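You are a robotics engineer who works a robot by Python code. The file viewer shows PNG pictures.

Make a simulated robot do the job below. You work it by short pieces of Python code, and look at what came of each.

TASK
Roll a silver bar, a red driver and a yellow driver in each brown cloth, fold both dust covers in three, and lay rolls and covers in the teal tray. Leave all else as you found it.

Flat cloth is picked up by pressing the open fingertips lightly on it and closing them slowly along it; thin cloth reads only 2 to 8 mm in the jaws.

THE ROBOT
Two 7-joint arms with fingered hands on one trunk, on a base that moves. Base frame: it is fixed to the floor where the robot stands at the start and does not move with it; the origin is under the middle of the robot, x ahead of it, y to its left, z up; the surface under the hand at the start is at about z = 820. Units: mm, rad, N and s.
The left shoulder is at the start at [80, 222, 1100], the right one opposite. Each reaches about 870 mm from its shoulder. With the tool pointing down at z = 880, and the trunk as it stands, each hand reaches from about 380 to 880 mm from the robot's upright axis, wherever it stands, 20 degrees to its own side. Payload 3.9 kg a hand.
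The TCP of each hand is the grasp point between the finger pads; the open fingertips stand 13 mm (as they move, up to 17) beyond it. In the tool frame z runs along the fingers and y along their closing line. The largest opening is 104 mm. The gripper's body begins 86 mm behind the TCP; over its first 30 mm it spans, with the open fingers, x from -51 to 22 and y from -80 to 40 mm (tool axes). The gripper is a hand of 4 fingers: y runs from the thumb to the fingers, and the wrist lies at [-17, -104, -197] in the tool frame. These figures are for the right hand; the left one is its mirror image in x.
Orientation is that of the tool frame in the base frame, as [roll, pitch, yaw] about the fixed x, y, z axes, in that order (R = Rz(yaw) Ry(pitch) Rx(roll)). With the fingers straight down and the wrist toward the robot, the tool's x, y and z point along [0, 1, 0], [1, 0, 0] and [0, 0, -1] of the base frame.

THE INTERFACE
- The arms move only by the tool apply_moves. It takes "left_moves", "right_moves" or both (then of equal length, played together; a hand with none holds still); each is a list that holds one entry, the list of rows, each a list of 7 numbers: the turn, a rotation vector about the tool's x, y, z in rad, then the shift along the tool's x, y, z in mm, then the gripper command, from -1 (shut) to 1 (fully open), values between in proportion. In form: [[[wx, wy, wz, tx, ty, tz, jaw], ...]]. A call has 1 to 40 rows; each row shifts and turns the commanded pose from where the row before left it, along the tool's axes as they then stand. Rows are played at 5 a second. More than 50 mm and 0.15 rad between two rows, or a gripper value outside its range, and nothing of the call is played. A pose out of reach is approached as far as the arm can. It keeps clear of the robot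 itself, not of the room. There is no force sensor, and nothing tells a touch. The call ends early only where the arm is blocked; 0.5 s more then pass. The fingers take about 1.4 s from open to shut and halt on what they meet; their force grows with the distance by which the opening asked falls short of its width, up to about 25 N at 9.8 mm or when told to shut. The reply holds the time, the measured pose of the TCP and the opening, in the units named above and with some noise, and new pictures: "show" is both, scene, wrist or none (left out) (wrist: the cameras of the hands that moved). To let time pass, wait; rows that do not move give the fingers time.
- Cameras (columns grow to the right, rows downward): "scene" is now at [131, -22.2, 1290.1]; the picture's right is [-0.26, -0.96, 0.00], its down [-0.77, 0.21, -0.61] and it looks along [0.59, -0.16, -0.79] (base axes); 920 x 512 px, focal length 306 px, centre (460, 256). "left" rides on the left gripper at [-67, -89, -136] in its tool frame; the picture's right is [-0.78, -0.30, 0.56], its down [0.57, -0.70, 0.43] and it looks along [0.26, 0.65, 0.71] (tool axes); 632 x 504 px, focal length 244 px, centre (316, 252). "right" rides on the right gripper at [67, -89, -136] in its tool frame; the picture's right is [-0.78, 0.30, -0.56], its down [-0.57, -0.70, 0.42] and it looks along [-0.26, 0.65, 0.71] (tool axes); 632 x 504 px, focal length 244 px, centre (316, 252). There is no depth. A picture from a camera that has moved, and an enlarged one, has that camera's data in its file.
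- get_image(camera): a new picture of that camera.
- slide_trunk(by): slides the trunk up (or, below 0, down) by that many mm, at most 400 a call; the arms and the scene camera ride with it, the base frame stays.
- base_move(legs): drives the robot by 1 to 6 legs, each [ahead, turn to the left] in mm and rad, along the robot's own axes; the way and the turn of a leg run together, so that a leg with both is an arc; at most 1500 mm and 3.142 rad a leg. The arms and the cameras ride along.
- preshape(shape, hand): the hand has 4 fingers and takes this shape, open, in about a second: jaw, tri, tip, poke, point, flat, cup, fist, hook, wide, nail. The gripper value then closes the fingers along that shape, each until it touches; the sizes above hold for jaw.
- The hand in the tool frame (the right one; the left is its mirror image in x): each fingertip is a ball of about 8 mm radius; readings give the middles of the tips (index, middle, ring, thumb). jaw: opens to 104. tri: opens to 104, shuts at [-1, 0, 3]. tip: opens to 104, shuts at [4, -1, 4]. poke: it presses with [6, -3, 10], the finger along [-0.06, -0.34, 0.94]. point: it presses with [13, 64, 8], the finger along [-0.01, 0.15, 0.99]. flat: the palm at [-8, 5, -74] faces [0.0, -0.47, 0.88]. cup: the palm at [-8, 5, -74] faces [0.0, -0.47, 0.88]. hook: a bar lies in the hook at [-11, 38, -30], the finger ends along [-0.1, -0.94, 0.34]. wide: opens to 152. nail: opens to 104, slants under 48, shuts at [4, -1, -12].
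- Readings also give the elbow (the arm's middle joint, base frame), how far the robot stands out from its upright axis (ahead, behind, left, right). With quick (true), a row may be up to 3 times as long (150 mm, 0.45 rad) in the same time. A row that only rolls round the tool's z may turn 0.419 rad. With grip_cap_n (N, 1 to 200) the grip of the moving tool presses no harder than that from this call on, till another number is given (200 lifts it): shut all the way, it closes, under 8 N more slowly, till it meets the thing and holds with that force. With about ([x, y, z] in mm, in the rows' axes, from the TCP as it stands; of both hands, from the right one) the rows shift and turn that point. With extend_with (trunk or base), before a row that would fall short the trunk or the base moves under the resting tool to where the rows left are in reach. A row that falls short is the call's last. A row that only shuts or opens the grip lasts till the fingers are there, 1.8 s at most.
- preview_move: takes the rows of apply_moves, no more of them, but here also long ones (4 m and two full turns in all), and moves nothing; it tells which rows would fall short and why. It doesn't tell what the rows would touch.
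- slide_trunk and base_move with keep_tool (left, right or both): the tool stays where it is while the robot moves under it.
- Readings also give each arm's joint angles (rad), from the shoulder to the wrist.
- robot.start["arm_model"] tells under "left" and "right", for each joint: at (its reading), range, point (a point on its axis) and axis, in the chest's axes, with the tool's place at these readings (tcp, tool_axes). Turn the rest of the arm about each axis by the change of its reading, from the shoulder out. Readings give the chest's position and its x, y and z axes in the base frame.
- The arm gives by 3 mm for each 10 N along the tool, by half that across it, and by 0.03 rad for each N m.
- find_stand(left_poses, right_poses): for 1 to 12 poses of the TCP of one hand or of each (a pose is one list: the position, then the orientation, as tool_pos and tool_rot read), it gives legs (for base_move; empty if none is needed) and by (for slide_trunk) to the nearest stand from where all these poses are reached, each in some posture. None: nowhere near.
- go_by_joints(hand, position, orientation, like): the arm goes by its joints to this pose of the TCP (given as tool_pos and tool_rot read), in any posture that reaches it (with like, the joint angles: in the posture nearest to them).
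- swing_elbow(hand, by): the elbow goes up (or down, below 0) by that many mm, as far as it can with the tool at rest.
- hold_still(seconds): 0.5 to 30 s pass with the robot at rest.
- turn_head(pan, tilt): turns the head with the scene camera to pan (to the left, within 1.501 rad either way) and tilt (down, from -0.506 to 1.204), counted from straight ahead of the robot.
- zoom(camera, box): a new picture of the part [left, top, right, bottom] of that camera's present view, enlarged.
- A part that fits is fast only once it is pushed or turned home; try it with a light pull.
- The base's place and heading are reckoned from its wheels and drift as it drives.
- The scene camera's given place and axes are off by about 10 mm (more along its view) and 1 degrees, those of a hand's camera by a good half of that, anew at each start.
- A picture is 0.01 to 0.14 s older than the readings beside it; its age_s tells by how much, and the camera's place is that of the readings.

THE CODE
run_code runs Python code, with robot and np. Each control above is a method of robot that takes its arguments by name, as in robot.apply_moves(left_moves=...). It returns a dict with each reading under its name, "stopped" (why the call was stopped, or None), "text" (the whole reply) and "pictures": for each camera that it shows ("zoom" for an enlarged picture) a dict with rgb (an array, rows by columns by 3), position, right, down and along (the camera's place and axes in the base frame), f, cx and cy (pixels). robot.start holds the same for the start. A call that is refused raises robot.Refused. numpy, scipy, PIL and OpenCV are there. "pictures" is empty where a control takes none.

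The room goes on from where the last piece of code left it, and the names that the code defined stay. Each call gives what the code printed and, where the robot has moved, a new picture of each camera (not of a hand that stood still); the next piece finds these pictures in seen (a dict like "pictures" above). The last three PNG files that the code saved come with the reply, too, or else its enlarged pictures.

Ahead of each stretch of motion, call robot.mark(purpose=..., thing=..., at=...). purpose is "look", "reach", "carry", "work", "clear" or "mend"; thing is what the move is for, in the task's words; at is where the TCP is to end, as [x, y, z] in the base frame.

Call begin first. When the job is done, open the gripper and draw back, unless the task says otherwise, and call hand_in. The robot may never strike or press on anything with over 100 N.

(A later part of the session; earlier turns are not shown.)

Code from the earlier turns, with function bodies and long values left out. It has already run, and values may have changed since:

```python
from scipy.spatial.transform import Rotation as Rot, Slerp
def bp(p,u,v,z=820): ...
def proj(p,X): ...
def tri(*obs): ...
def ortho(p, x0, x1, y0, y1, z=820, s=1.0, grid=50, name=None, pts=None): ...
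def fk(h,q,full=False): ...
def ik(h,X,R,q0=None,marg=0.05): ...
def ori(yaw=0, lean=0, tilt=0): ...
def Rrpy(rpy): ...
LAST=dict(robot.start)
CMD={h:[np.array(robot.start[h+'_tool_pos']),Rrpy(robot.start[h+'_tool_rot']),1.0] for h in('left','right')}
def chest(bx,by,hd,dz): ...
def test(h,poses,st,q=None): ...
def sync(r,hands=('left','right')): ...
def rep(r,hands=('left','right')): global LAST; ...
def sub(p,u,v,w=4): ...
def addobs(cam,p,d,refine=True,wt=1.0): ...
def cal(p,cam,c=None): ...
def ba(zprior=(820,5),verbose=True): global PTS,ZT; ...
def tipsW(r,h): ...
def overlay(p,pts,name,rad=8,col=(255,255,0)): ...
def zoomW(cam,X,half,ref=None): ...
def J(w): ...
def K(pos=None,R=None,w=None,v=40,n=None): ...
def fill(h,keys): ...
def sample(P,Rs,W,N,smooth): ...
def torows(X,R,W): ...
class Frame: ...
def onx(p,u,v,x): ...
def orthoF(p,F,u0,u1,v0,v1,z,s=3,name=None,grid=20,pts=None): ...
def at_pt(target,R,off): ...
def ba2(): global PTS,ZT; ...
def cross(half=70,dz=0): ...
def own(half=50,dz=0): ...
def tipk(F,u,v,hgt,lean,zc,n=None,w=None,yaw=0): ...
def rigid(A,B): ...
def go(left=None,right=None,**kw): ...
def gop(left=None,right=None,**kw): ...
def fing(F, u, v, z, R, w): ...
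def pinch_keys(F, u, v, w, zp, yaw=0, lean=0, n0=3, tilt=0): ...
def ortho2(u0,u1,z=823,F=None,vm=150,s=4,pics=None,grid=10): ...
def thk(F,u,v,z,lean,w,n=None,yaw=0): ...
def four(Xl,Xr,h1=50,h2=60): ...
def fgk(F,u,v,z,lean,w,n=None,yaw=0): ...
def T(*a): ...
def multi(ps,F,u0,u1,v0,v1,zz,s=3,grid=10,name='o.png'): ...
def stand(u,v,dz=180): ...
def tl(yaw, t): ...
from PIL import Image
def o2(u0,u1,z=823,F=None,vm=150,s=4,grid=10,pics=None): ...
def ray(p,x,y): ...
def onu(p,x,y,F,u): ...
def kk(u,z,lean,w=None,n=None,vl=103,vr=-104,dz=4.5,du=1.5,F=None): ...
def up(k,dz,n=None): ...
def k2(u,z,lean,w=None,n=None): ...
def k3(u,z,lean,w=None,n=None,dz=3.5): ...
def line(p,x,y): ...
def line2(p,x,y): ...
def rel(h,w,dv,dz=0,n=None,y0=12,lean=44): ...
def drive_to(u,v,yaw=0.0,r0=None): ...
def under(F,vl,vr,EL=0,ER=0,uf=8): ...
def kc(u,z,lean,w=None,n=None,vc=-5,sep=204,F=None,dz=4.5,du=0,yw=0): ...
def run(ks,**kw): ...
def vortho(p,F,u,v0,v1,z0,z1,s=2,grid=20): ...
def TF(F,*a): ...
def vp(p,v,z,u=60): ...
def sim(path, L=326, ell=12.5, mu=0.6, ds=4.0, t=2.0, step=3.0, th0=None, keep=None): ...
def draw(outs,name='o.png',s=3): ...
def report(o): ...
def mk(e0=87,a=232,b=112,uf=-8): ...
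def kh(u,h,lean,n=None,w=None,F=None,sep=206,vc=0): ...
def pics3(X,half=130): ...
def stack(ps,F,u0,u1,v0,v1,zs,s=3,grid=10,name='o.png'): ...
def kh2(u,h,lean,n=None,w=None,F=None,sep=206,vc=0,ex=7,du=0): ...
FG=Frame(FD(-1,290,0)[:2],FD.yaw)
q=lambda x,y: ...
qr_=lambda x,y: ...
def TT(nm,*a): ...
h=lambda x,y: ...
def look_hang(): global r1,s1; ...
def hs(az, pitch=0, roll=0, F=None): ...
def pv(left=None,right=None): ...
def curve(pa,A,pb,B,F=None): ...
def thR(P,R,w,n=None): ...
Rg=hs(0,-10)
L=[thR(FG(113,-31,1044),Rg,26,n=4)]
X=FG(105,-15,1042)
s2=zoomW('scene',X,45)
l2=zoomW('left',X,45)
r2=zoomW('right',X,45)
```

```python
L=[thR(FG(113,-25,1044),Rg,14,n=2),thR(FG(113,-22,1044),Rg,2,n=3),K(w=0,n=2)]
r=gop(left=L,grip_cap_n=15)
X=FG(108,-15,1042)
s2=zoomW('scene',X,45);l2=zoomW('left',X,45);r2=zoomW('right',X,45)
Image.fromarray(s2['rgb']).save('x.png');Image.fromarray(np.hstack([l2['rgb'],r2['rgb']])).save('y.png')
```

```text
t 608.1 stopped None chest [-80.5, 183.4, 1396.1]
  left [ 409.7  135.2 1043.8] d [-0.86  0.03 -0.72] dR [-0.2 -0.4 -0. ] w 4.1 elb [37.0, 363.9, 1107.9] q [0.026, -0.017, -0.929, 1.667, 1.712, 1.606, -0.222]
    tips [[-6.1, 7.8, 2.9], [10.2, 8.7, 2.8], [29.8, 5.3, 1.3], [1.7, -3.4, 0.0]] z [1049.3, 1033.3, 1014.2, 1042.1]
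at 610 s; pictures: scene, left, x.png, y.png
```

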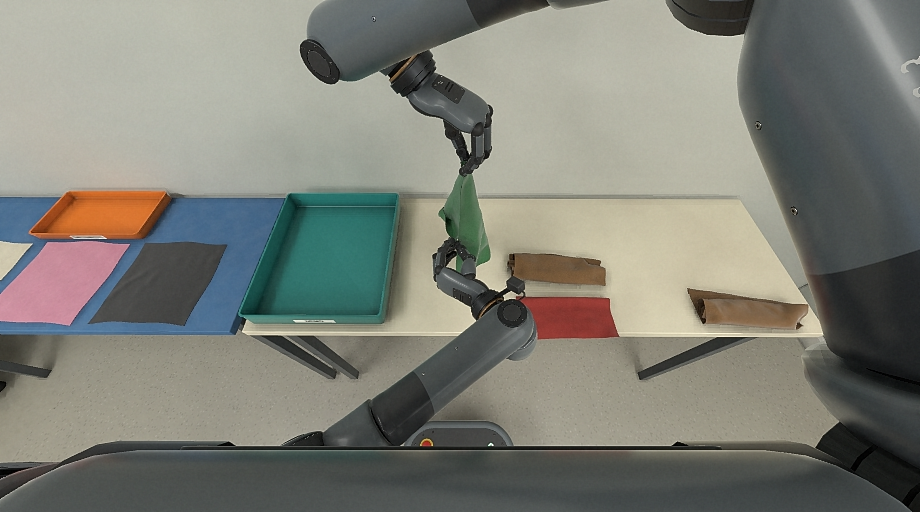

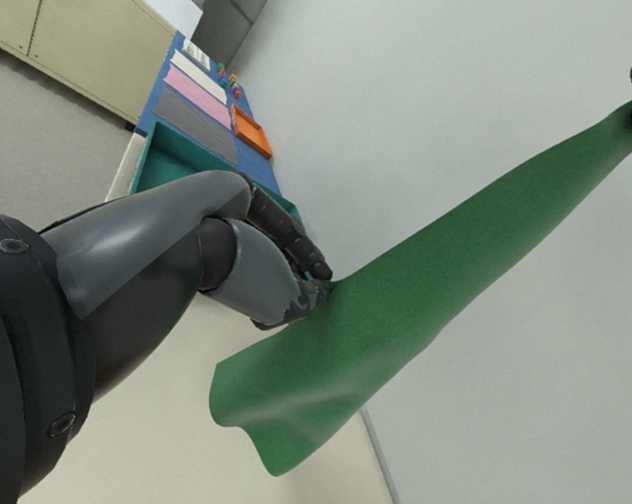

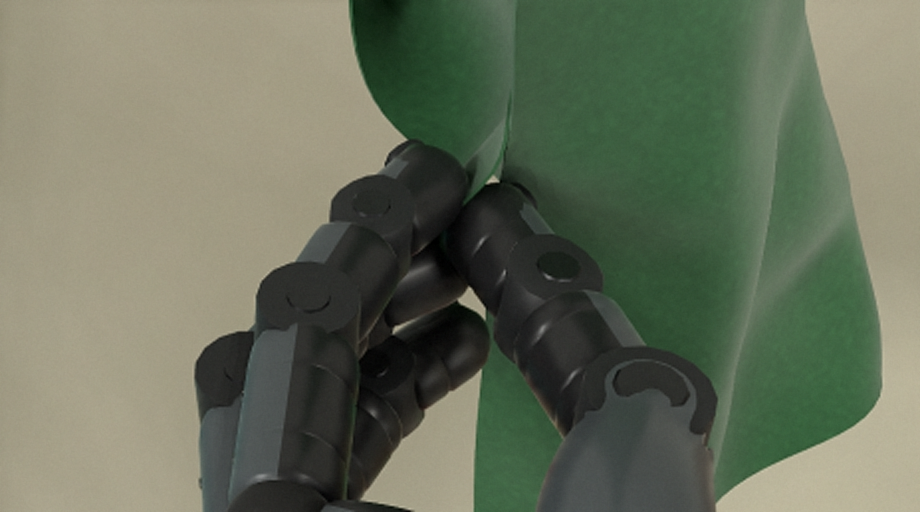

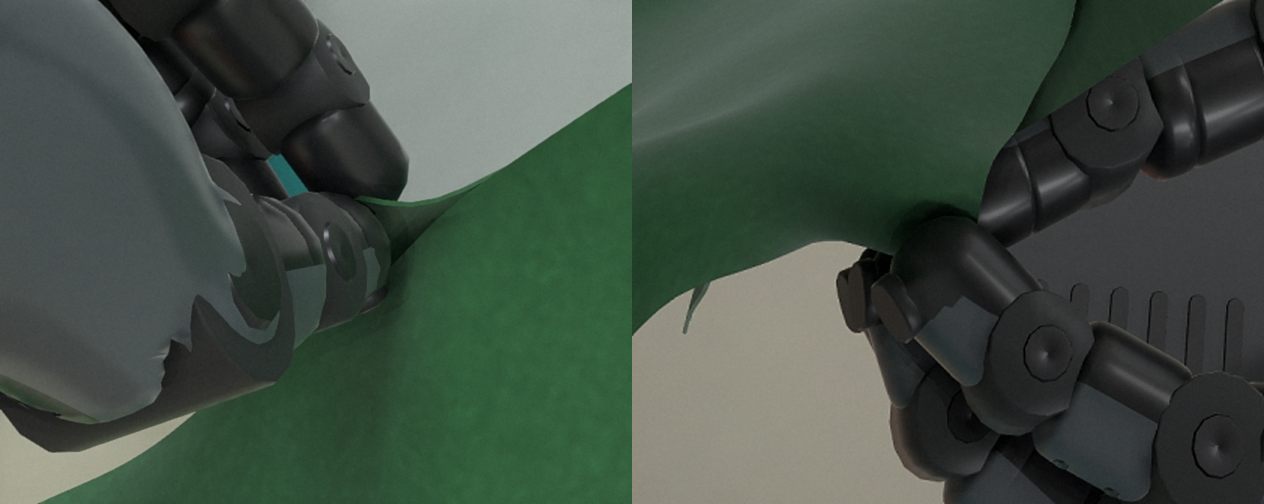

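```python
from scipy.spatial.transform import Slerp
R0=CMD['left'][1];R1=FG.R(0,-24);sl=Slerp([0,1],Rot.from_matrix([R0,R1]))
def dirv(a,b,L): # a from the vertical toward the left, b toward the robot
    a,b=np.radians([a,b]);return L*np.array([-np.sin(b),np.cos(b)*np.sin(a),-np.cos(b)*np.cos(a)])
R_=[];L=[]
for (u,v,z,y,ln),(a,b,ll,t),n in zip(((148,-52,1242,-68,-14),(140,-76,1240,-28,-22),(128,-98,1232,-4,-24),(115,-108,1220,0,-24)),((24,13,200,.2),(48,11,199,.5),(72,5,200,.82),(88.7,0,204,1)),(7,7,6,5)):
    R_.append(K(FG(u,v,z),FG.R(y,ln),n=n));L.append(K(FG(*(np.array([u,v,z])+dirv(a,b,ll))),sl(t).as_matrix(),n=n))
robot.mark(purpose='work',thing='green dust cover',at=list(map(float,L[-1]['pos'])))
print(pv(left=L,right=R_))
r=gop(left=L[:2],right=R_[:2])
s1=zoomW('scene',FG(120,-10,1080),170);Image.fromarray(s1['rgb']).save('x.png')
```

```text
left hand would fall short: row 20, 21, 22, 23, 24, 25 (row 20: joint 4, 5 at its end (1 is at the shoulder); short by 4.0 mm and 0.052 rad; another p
t 613.2 stopped None chest [-80.4, 183.2, 1396.6]
  left [ 410.6  216.5 1109.1] d [-1.86 -0.22 -0.19] dR [ 0.3 -0.2 -0.2] w 3.9 elb [40.0, 536.8, 1144.0] q [-0.047, 0.586, -0.756, 2.37, 2.271, 1.321, -1.241]
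    tips [[-6.1, 7.8, 2.9], [10.2, 8.7, 2.8], [29.8, 5.3, 1.3], [1.7, -3.4, 0.0]] z [1115.0, 1105.0, 1091.7, 1106.4]
  right [ 433.    67.7 1240. ] d [ 0.47 -0.31  0.  ] dR [ 0.  -0.5  0.2] w 0.0 elb [170.2, -51.0, 1648.2] q [2.463, 0.565, -2.293, 2.307, 1.169, -1.258, 2.653]
    tips [[7.0, 1.4, 3.1], [-11.0, 5.4, 6.4], [-29.5, 1.3, 1.2], [-2.8, -4.9, 3.2]] z [1237.7, 1236.1, 1239.2, 1235.2]
at 615 s; pictures: scene, right, left, x.png
```

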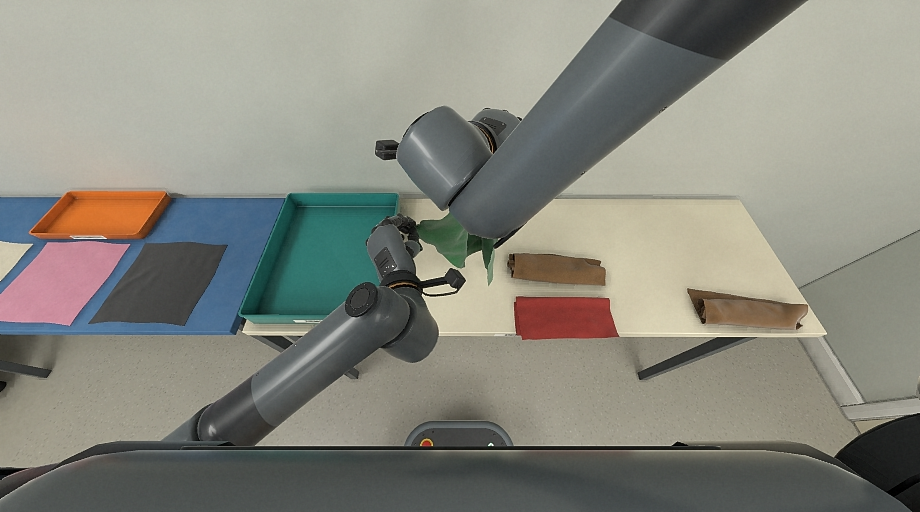

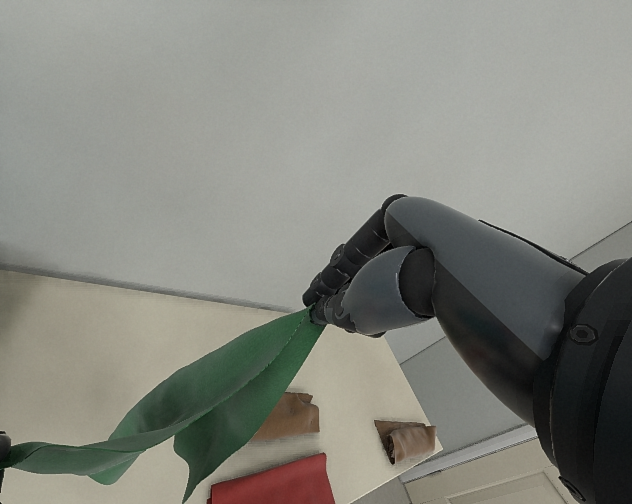

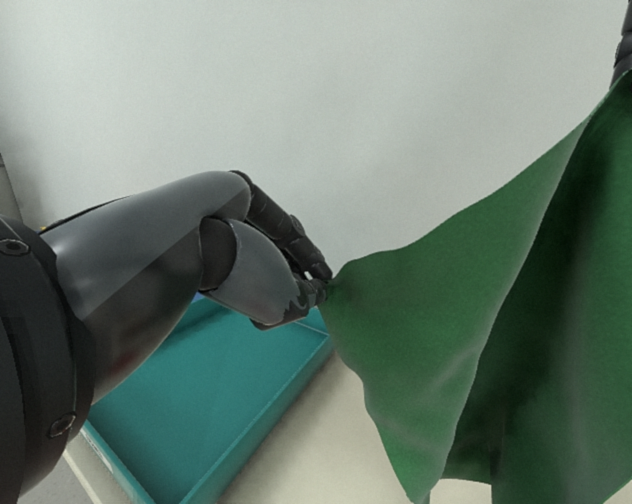

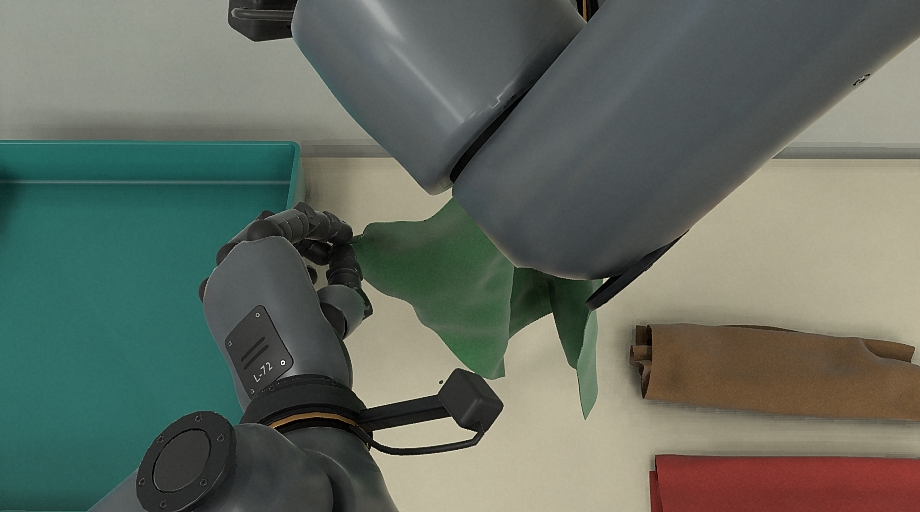

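```python
l2=zoomW('left',CMD['left'][0],35);r2=zoomW('right',CMD['right'][0],35);Image.fromarray(np.hstack([l2['rgb'],r2['rgb']])).save('y.png')
def spread(lean,z,u=135,sep=206,vc=-5):
    R0=CMD['left'][1];R1=FG.R(0,lean);sl=Slerp([0,1],Rot.from_matrix([R0,R1]))
    R_=[K(FG(138,-98,(1240+z)/2),FG.R(-8,(lean-22)/2),n=6),K(FG(u,vc-sep/2,z+4.5),FG.R(0,lean),n=6)]
    L=[K(FG(*(np.array([138,-98,(1240+z)/2])+dirv(72,6,201))),sl(.55).as_matrix(),n=6),K(FG(u,vc+sep/2,z),R1,n=6)]
    return L,R_
for lean,z,u in((-30,1170,135),(-40,1170,135),(-50,1170,135),(-40,1170,175),(-55,1170,175)):
    L,R_=spread(lean,z,u);print(lean,z,u,pv(left=L,right=R_))
```

```text
-30 1170 135 left hand would fall short: row 9, 10, 11, 12 (row 9: joint 5 at its end (1 is at the shoulder); short by 6.0 mm and 0.07 rad; another posture of the 
-40 1170 135 every row is in reach
-50 1170 135 every row is in reach
-40 1170 175 left hand would fall short: row 12 (row 12: joint 5 at its end (1 is at the shoulder); short by 12.0 mm and 0.052 rad; another posture of the arm reac
-55 1170 175 every row is in reach
at 616 s; pictures: scene, y.png
```

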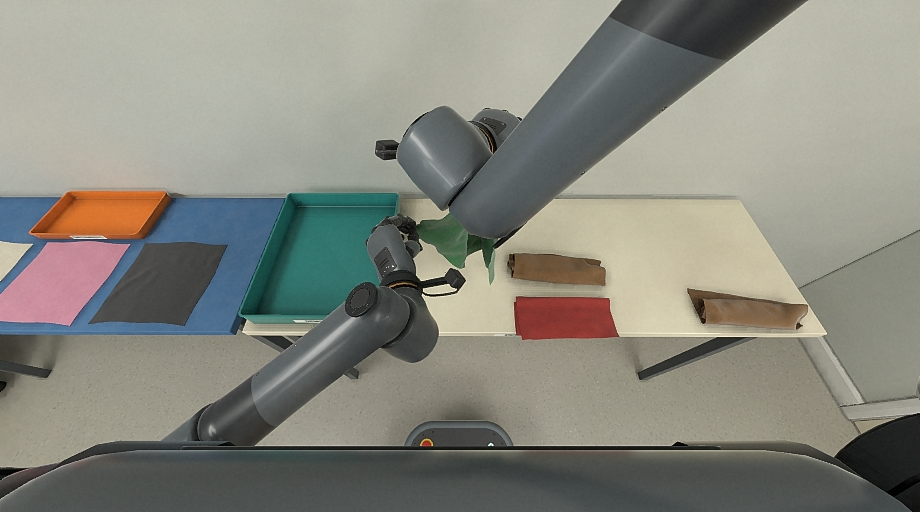

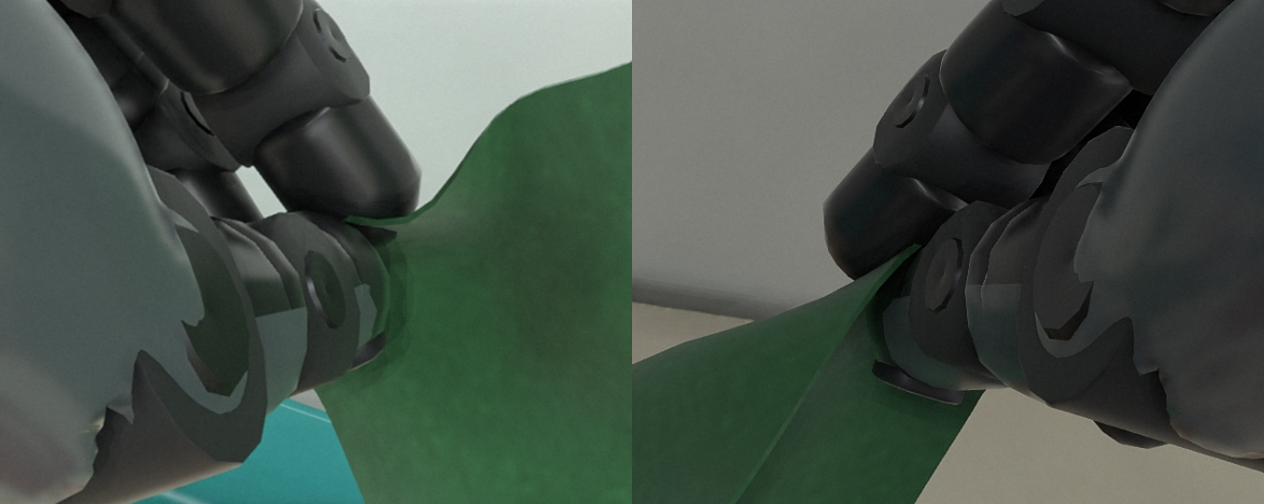

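```python
L,R_=spread(-45,1175,135)
r=gop(left=L,right=R_)
s1=zoomW('scene',FG(135,-5,1020),170);Image.fromarray(s1['rgb']).save('x.png')
```

```text
t 619.5 stopped None chest [-80.5, 183.4, 1396.4]
  left [ 447.3  240.4 1174.5] d [-1.38 -0.93 -0.5 ] dR [-0.  -0.2 -0. ] w 3.9 elb [121.9, 612.0, 1232.2] q [0.218, 0.981, -0.613, 2.477, 2.766, 1.189, -1.89]
    tips [[-7.2, 6.6, 3.6], [10.2, 8.7, 2.8], [29.8, 5.3, 1.3], [0.5, -1.8, 0.1]] z [1176.6, 1178.7, 1177.3, 1173.2]
  right [ 424.3   36.7 1178.9] d [ 0.61 -0.16 -0.6 ] dR [-0.1 -0.2  0.3] w 0.0 elb [227.9, -152.9, 1528.0] q [1.948, 0.742, -2.562, 2.351, -0.082, -1.665, 2.716]
    tips [[7.3, 0.3, 3.3], [-11.0, 5.4, 6.4], [-29.5, 1.3, 1.2], [-4.3, -5.2, 3.4]] z [1176.8, 1178.2, 1179.0, 1172.8]
at 621 s; pictures: scene, right, left, x.png
```

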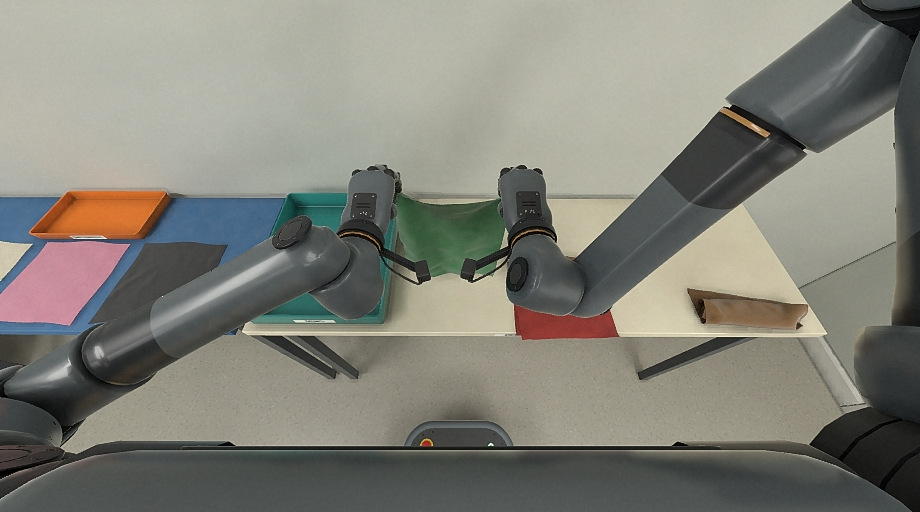

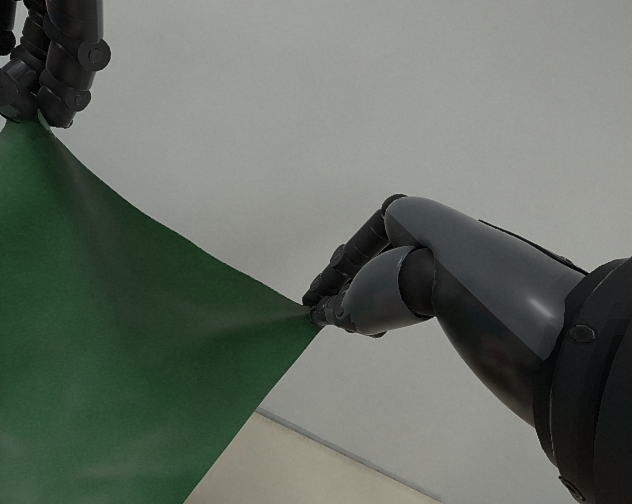

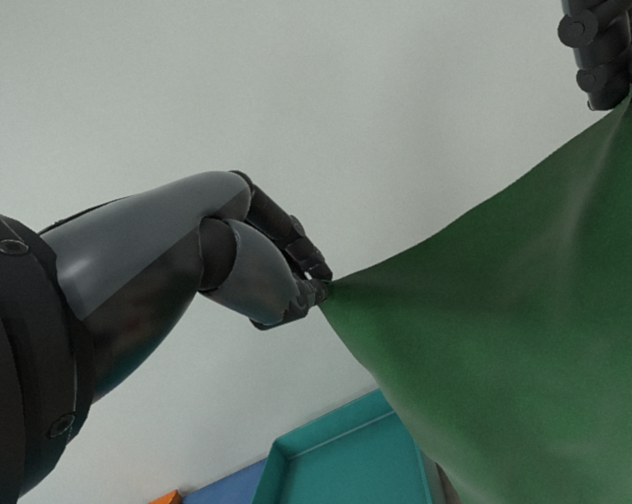

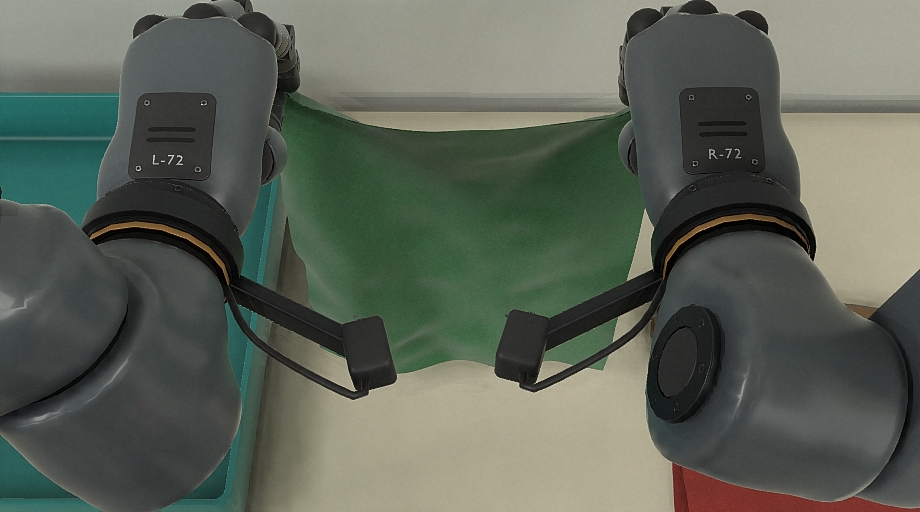

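```python
pl=cal(robot.get_image(camera='left')['pictures']['left'],'left');pr=cal(robot.get_image(camera='right')['pictures']['right'],'right')
Image.fromarray(np.hstack([vortho(p_,FG,140,-150,140,810,1200,s=2) for p_ in(s1,pl,pr)])).save('y.png')
def zkeys(P,sh,leans,ns,sep=212,vc=-5,ex=0):
    return [kc(u+sh,818+h,ln,n=n,vc=vc,sep=sep,F=FG,dz=4.5+ex) for (u,h,_),ln,n in zip(P,leans,ns)]
P=mk(80,233,112);ns=[3,3,3,4,3,3,3,3,3,3,4]
for sh in (10,45,80):
  for ln in (-45,-38):
    ks=zkeys(P,sh,[-45,-45,-45,ln,ln,ln,ln,ln,ln,-38,-32],ns);print(sh,ln,pv(left=[k[0] for k in ks],right=[k[1] for k in ks]))
```

```text
10 -45 every row is in reach
10 -38 every row is in reach
45 -45 every row is in reach
45 -38 every row is in reach
80 -45 every row is in reach
80 -38 every row is in reach
at 629 s; pictures: scene, y.png
```

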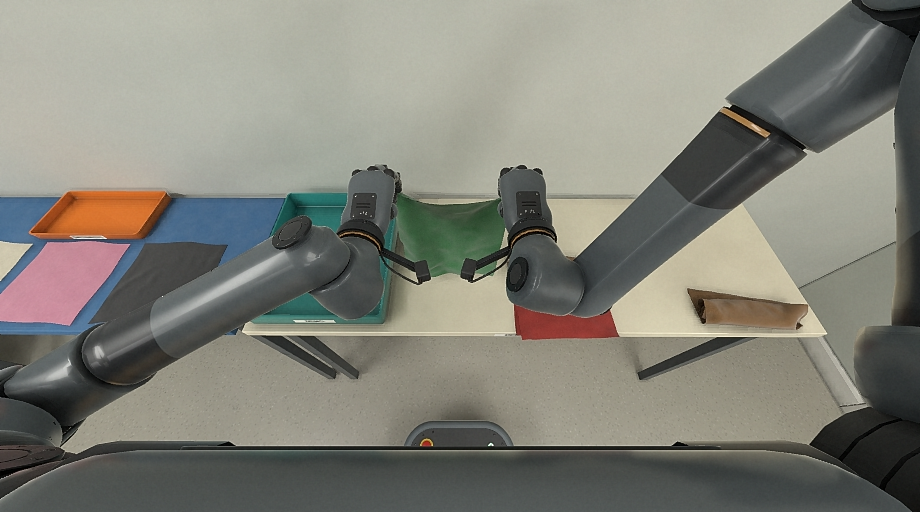

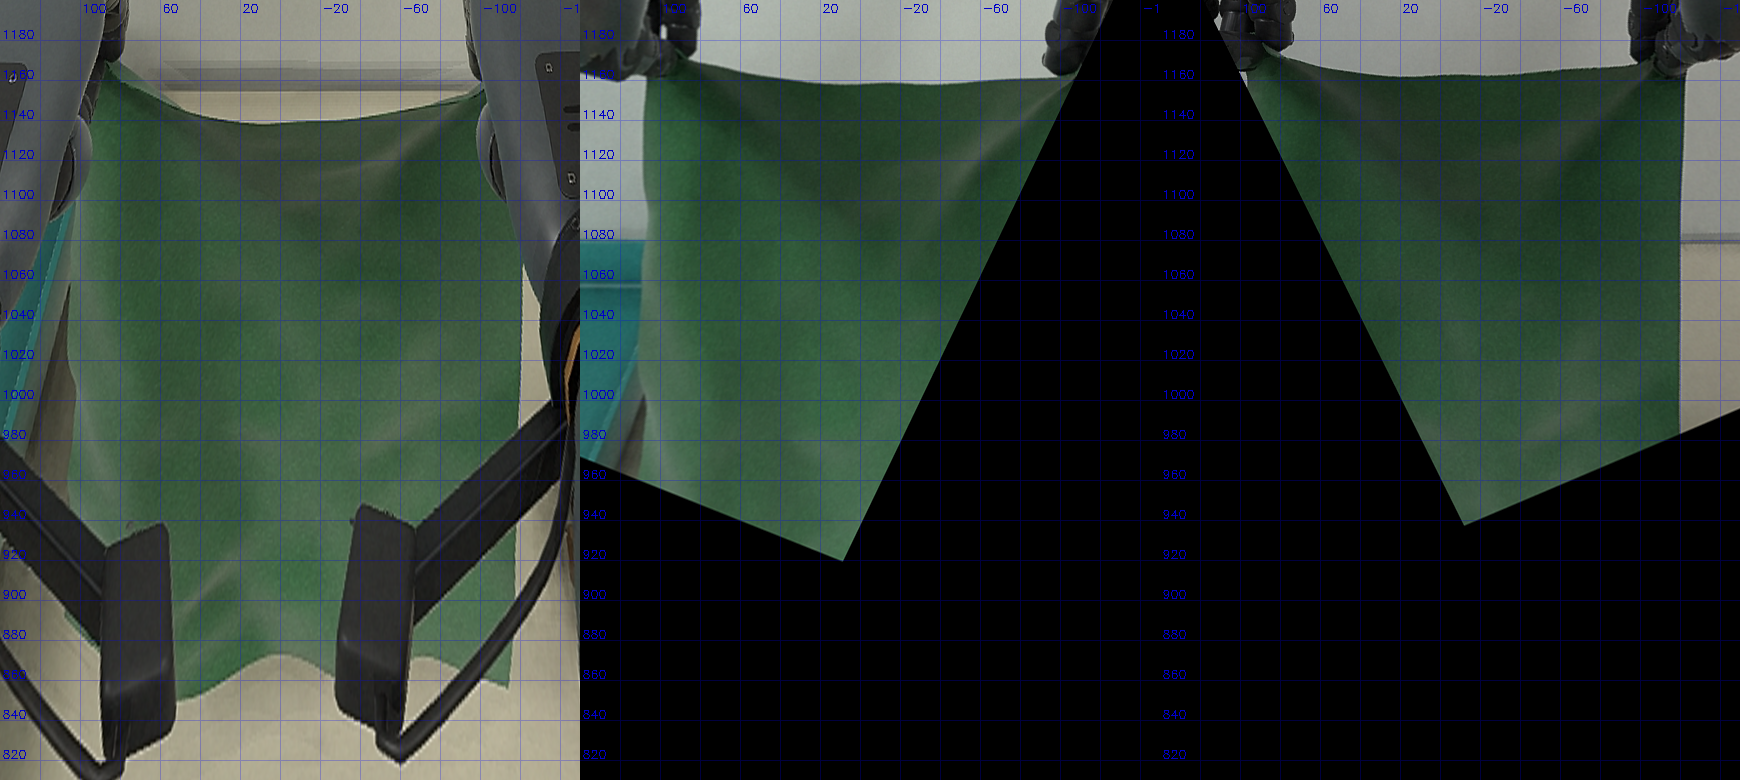

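```python
def mk2(e0,a,b,sh,uf=-6):
    P=[(e0,331,-45),(e0-27,309,-45),(e0-64,276,-45),(-22+sh,a+12,-40),(-6+sh,a-6,-40),(35+sh,a-28,-40),(82+sh,(a-28+b)/2+8,-40),(122+sh,b+10,-40),(100+sh,b-12,-40),(48+sh,58,-38),(uf+sh,20,-32)]
    return P
for e0,a,b,sh in((98,230,108,5),(100,230,108,8),(104,228,106,10)):
  for ell,mu in((12.5,.6),(10,.5)):
    outs,th=sim(mk2(e0,a,b,sh),L=327,step=1.5,ell=ell,mu=mu);print(e0,a,b,sh,ell,{k:float(v) for k,v in report(outs).items()},'low',float(outs[-1][:,1].min().round()))
outs,th=sim(mk(80,233,112)[:-1]+[(0,24,-24)],L=324,step=1.5,ell=10,mu=.5);print('red',report(outs),outs[-1][:,1].min())
```

```text
98 230 108 5 12.5 {'pinch': -1.0, 'fold2': 107.4, 'fold1': 3.3, 'E0': 100.6, 'top': 14.3} low 1.0
98 230 108 5 10 {'pinch': -1.0, 'fold2': 106.7, 'fold1': 1.3, 'E0': 99.6, 'top': 12.0} low 1.0
100 230 108 8 12.5 {'pinch': 2.0, 'fold2': 110.5, 'fold1': 6.1, 'E0': 102.9, 'top': 14.4} low 1.0
100 230 108 8 10 {'pinch': 2.0, 'fold2': 110.9, 'fold1': 4.9, 'E0': 102.1, 'top': 11.3} low 1.0
104 228 106 10 12.5 {'pinch': 4.0, 'fold2': 111.9, 'fold1': 8.5, 'E0': 106.8, 'top': 14.2} low 1.0
104 228 106 10 10 {'pinch': 4.0, 'fold2': 112.4, 'fold1': 7.5, 'E0': 105.9, 'top': 12.0} low 1.0
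red {'pinch': np.float64(0.0), 'fold2': np.float64(89.7), 'fold1': np.float64(-12.8), 'E0': np.float64(75.0), 'top': np.float64(9.8)} -22.188294708951773
at 629 s; pictures: none, as the robot has not moved
```

```python
import inspect
from PIL import Image
p=robot.get_image(camera='scene')['pictures']['scene']
Image.fromarray(p['rgb']).resize((1840,1024),Image.LANCZOS).save('s.png')
a_=robot.get_image(camera='left')['pictures']['left'];b_=robot.get_image(camera='right')['pictures']['right']
Image.fromarray(np.hstack([a_['rgb'],b_['rgb']])).save('h.png')
rep(LAST)
for nm in ['FA','FB','FC','FD','FG']: print(nm,globals()[nm].o,globals()[nm].yaw)
```

```text
t 619.5 stopped None chest [-80.5, 183.4, 1396.4]
  left [ 447.3  240.4 1174.5] d [-1.38 -0.93 -0.5 ] dR [-0.  -0.2 -0. ] w 3.9 elb [121.9, 612.0, 1232.2] q [0.218, 0.981, -0.613, 2.477, 2.766, 1.189, -1.89]
    tips [[-7.2, 6.6, 3.6], [10.2, 8.7, 2.8], [29.8, 5.3, 1.3], [0.5, -1.8, 0.1]] z [1176.6, 1178.7, 1177.3, 1173.2]
  right [ 424.3   36.7 1178.9] d [ 0.61 -0.16 -0.6 ] dR [-0.1 -0.2  0.3] w 0.0 elb [227.9, -152.9, 1528.0] q [1.948, 0.742, -2.562, 2.351, -0.082, -1.665, 2.716]
    tips [[7.3, 0.3, 3.3], [-11.0, 5.4, 6.4], [-29.5, 1.3, 1.2], [-4.3, -5.2, 3.4]] z [1176.8, 1178.2, 1179.0, 1172.8]
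FA [ 319.58 -122.92] -8.168475072851175
FB [ 252.09 -593.11] -8.168475072851175
FC [295.64 143.18] -6.968475072851175
FD [ 268.6  -127.54] -6.968475072851175
FG [302.79 160.44] -6.968475072851175
at 636 s; pictures: s.png, h.png
```

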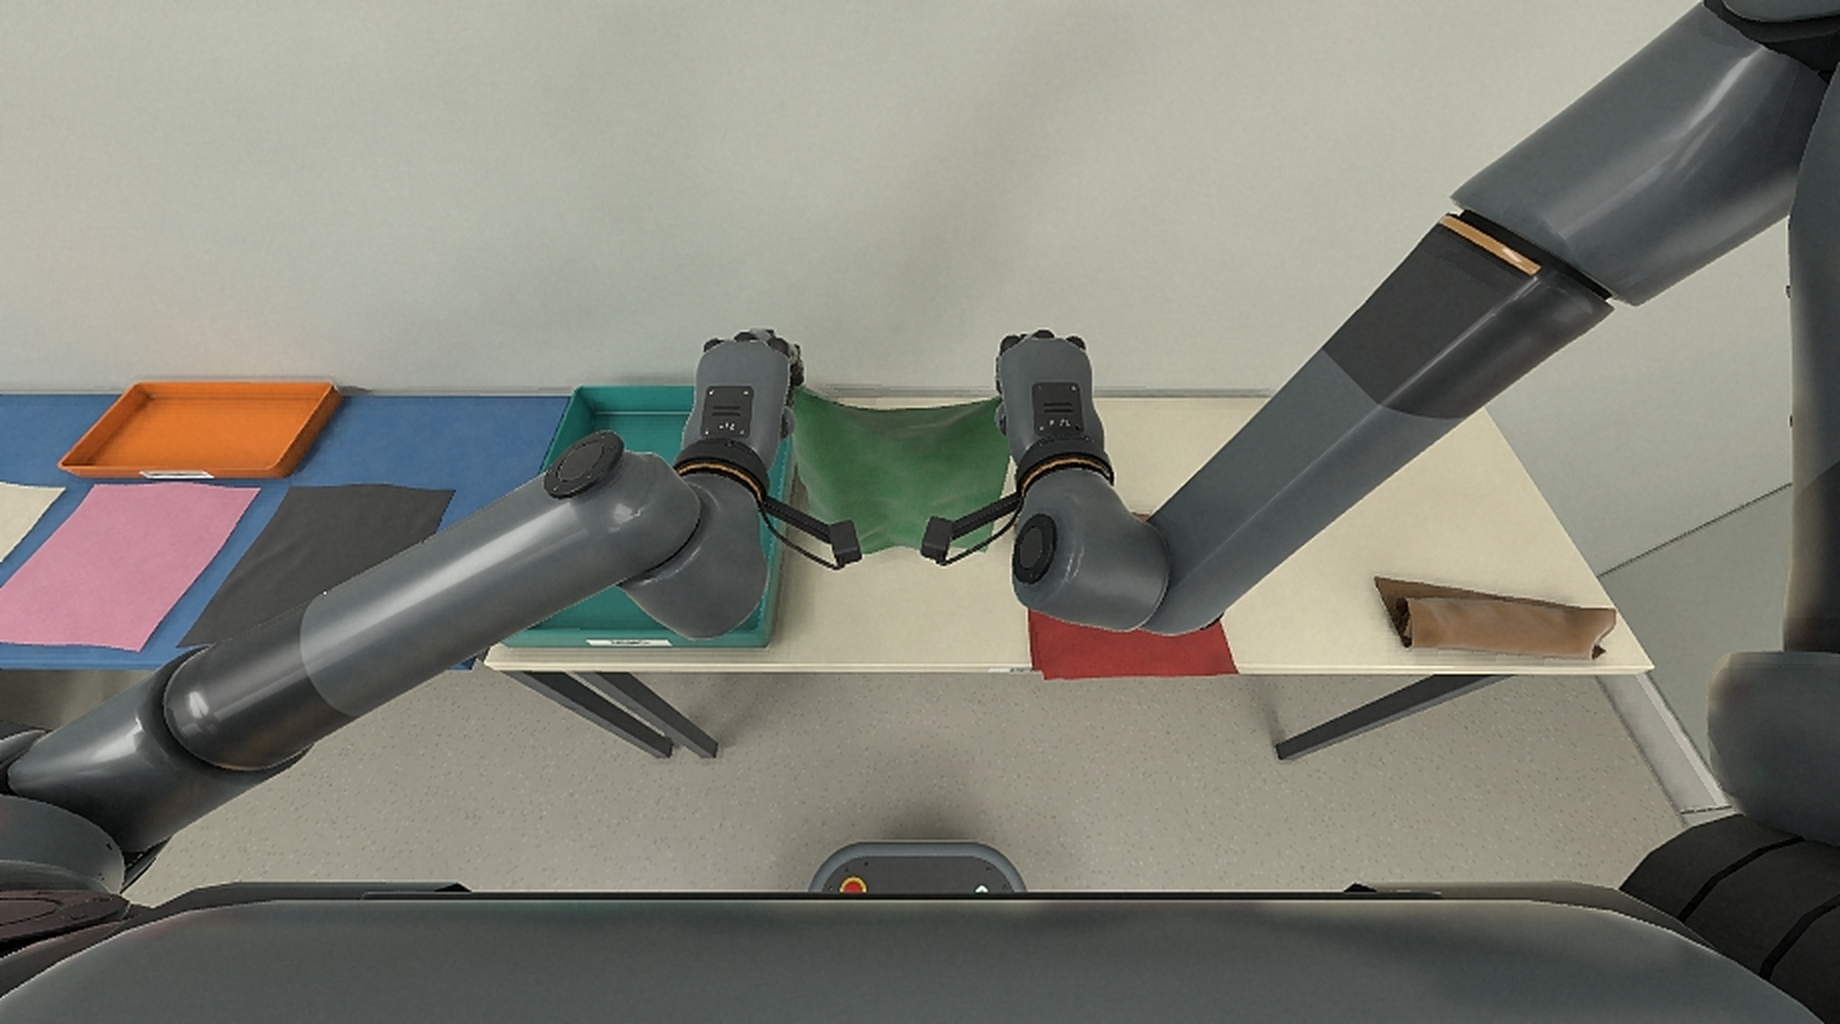

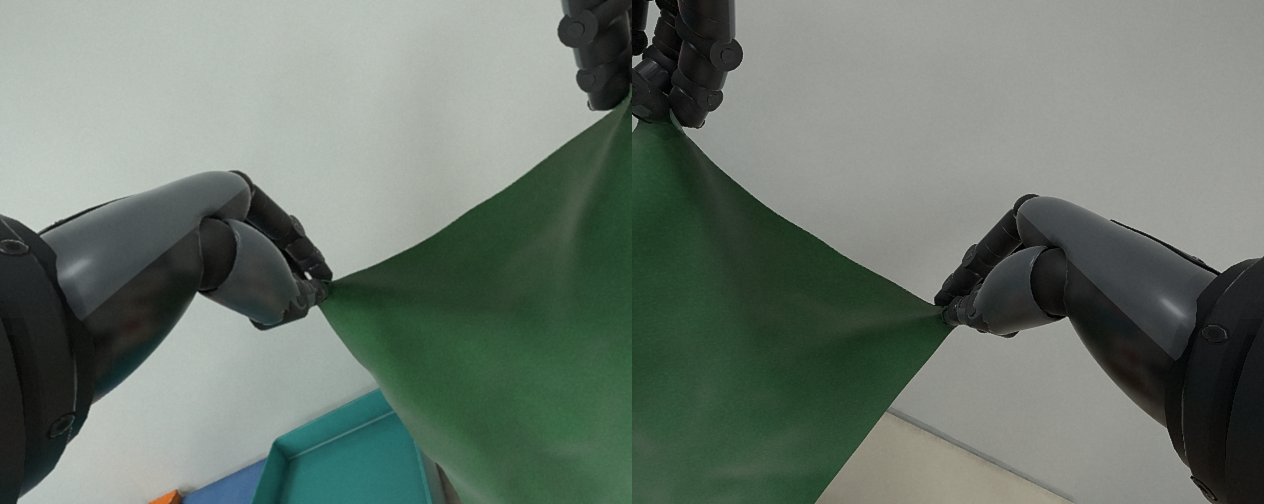

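```python
for args in [(101,227,105,5),(102,229,106,5),(100,230,108,5)]:
    P=mk2(*args);o_,th_=sim(P,L=327,ell=10,mu=.5);print(args,report(o_))
P=mk2(101,228,106,5);print(P)
ns=[3,3,3,4,3,4,4,4,3,4,5]
ks=[kc(u_,818+h_,l_,n=n_,vc=-5,sep=212,F=FG) for (u_,h_,l_),n_ in zip(P,ns)]
print(pv([k[0] for k in ks],[k[1] for k in ks]), sum(ns))
```

```text
(101, 227, 105, 5) {'pinch': np.float64(-1.0), 'fold2': np.float64(104.6), 'fold1': np.float64(3.6), 'E0': np.float64(107.8), 'top': np.float64(11.7)}
(102, 229, 106, 5) {'pinch': np.float64(-1.0), 'fold2': np.float64(106.2), 'fold1': np.float64(3.9), 'E0': np.float64(106.4), 'top': np.float64(12.0)}
(100, 230, 108, 5) {'pinch': np.float64(-1.0), 'fold2': np.float64(104.7), 'fold1': np.float64(1.4), 'E0': np.float64(103.4), 'top': np.float64(11.7)}
[(101, 331, -45), (74, 309, -45), (37, 276, -45), (-17, 240, -40), (-1, 222, -40), (40, 200, -40), (87, 161.0, -40), (127, 116, -40), (105, 94, -40), (53, 58, -38), (-1, 20, -32)]
every row is in reach 40
at 641 s; pictures: scene
```

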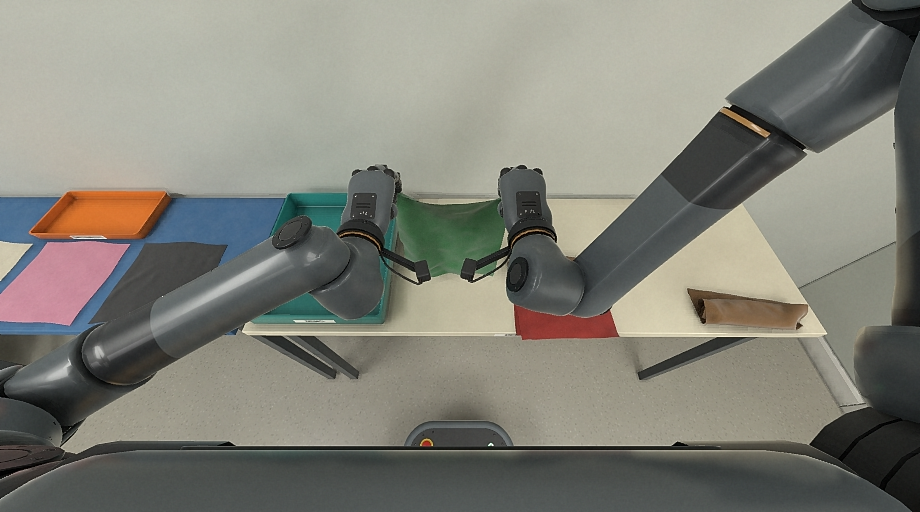

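```python
P=mk2(100,230,108,5)
ks=[kc(u_,818+h_,l_,n=n_,vc=-5,sep=212,F=FG) for (u_,h_,l_),n_ in zip(P,ns)]
robot.mark(purpose="work",thing="green dust cover",at=[float(x) for x in ks[4][0]['pos']])
r=run(ks[:5])
ps=pics3(FG(55,-5,830),190)
Image.fromarray(ps[0]['rgb']).save('s.png')
stack([ps[0]],FG,-40,180,-180,180,[823],s=3)
```

```text
t 645.7 stopped None chest [-80.0, 183.4, 1396.3]
  left [ 313.4  260.5 1041.5] d [-0.65 -0.31 -0.5 ] dR [ 0.2 -0.3  0. ] w 3.9 elb [-200.9, 448.0, 1199.9] q [-0.887, 0.22, -0.379, 2.449, 2.391, 0.271, -2.419]
    tips [[-7.2, 6.6, 3.6], [10.2, 8.7, 2.8], [29.8, 5.3, 1.3], [0.5, -1.8, 0.1]] z [1043.0, 1045.0, 1044.1, 1040.3]
  right [ 289.4   50.1 1046. ] d [ 1.07 -0.28 -0.5 ] dR [ 0.  -0.4  0.1] w 0.0 elb [153.0, -242.1, 1280.0] q [0.925, 0.846, -2.166, 2.199, -0.733, -1.847, 2.232]
    tips [[7.3, 0.3, 3.3], [-11.0, 5.4, 6.4], [-29.5, 1.3, 1.2], [-4.3, -5.2, 3.4]] z [1043.7, 1044.6, 1045.9, 1040.0]
at 648 s; pictures: scene, right, left, s.png, o.png
```

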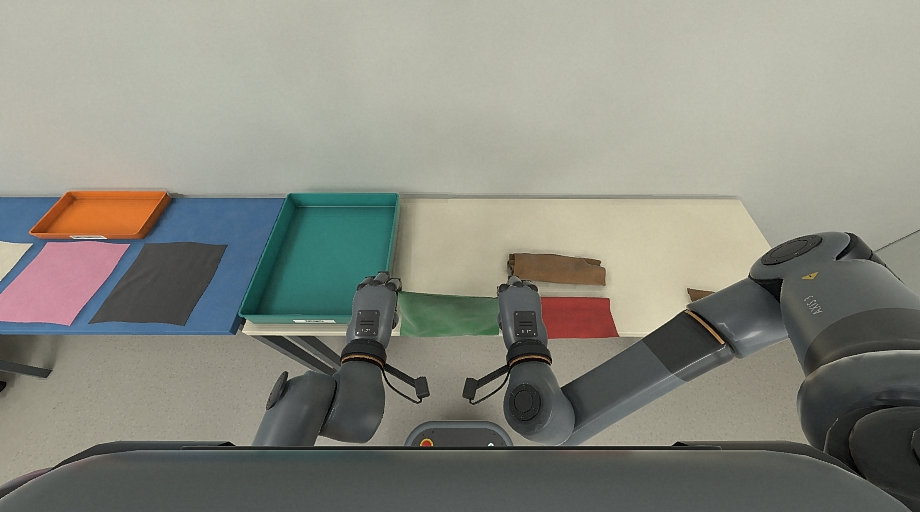

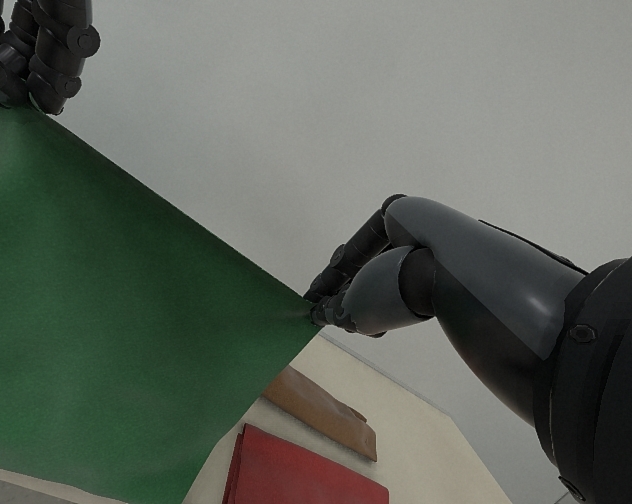

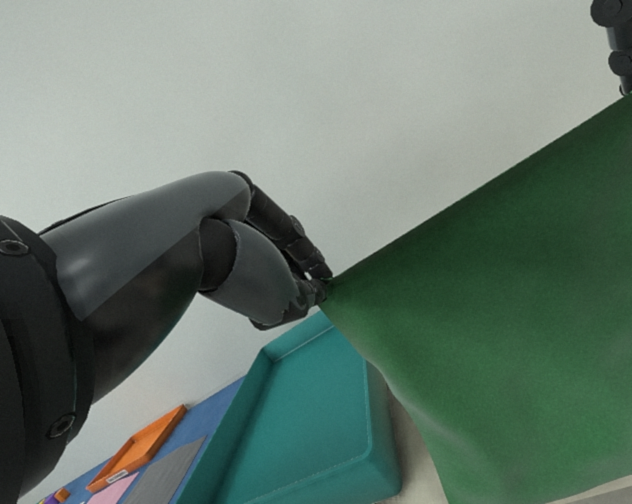

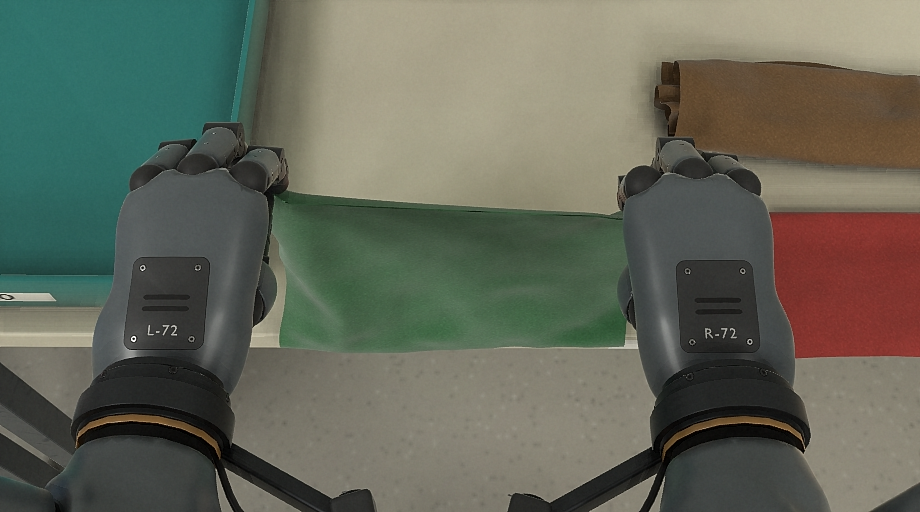

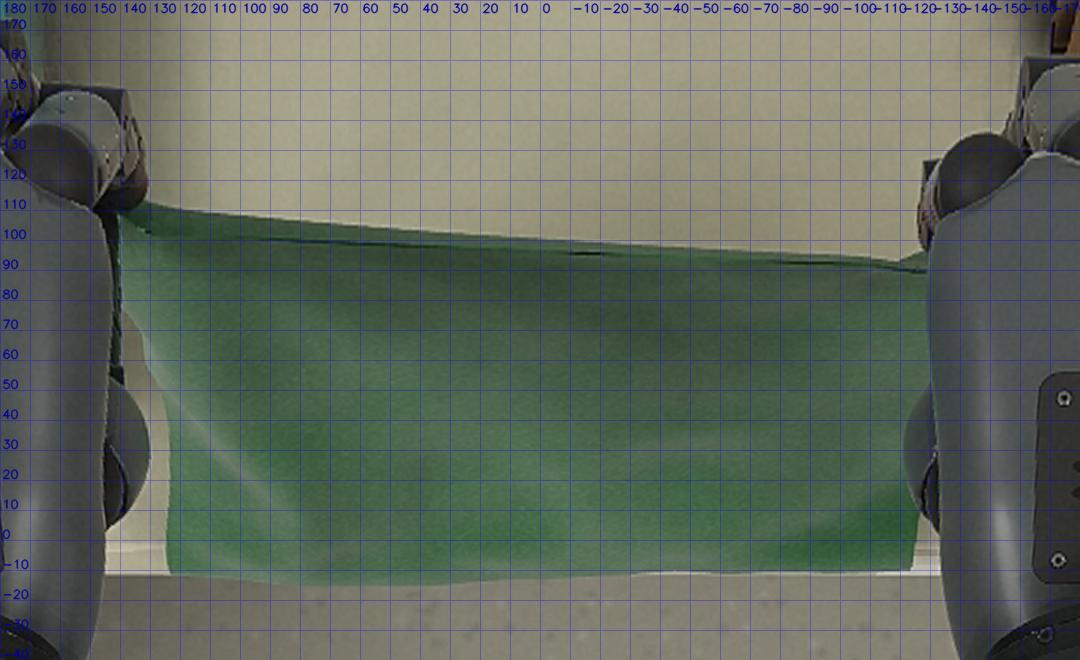

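```python
o_,th_=sim(P,L=327,ell=10,mu=.5)
for i in (3,4,5,6): 
    Q=o_[i];j=Q[20:,0].argmin()+20;print(i,Q[0].round(),'min',Q[j].round(1),'E0',Q[-1].round(1))
sc,pl,pr=ps
print('cam',FG.inv(sc['position']).round(),FG.inv(pl['position']).round(),FG.inv(pr['position']).round())
ims=[]
for p_,cam in((pl,'left'),(pr,'right')):
    im=p_['rgb'].copy()
    import cv2
    Q=o_[4]
    for v_ in (120,-120):
        pts=np.array([proj(p_,FG(q_[0],v_,822+q_[1])) for q_ in Q]).astype(int)
        for t in pts[::2]: cv2.circle(im,tuple(int(x) for x in t),1,(255,255,0),-1)
    for v_ in range(-200,200,10):
        t=proj(p_,FG(0,v_,822));cv2.circle(im,(int(t[0]),int(t[1])),1,(255,0,0),-1)
    ims.append(im)
Image.fromarray(np.hstack(ims)).resize((1896,756),Image.LANCZOS).save('h.png')
```

```text
3 [-17. 242.] min [-11.7 162.4] E0 [102.9   1. ]
4 [ -1. 224.] min [-7.2 20.8] E0 [102.9   1. ]
5 [ 40. 202.] min [-10.3   3.3] E0 [103.   1.]
6 [ 87. 163.] min [1.8 5.3] E0 [103.5   1. ]
cam [-255.  -27. 1575.] [-164.   39. 1084.] [-159.  -42. 1094.]
at 648 s; pictures: h.png
```

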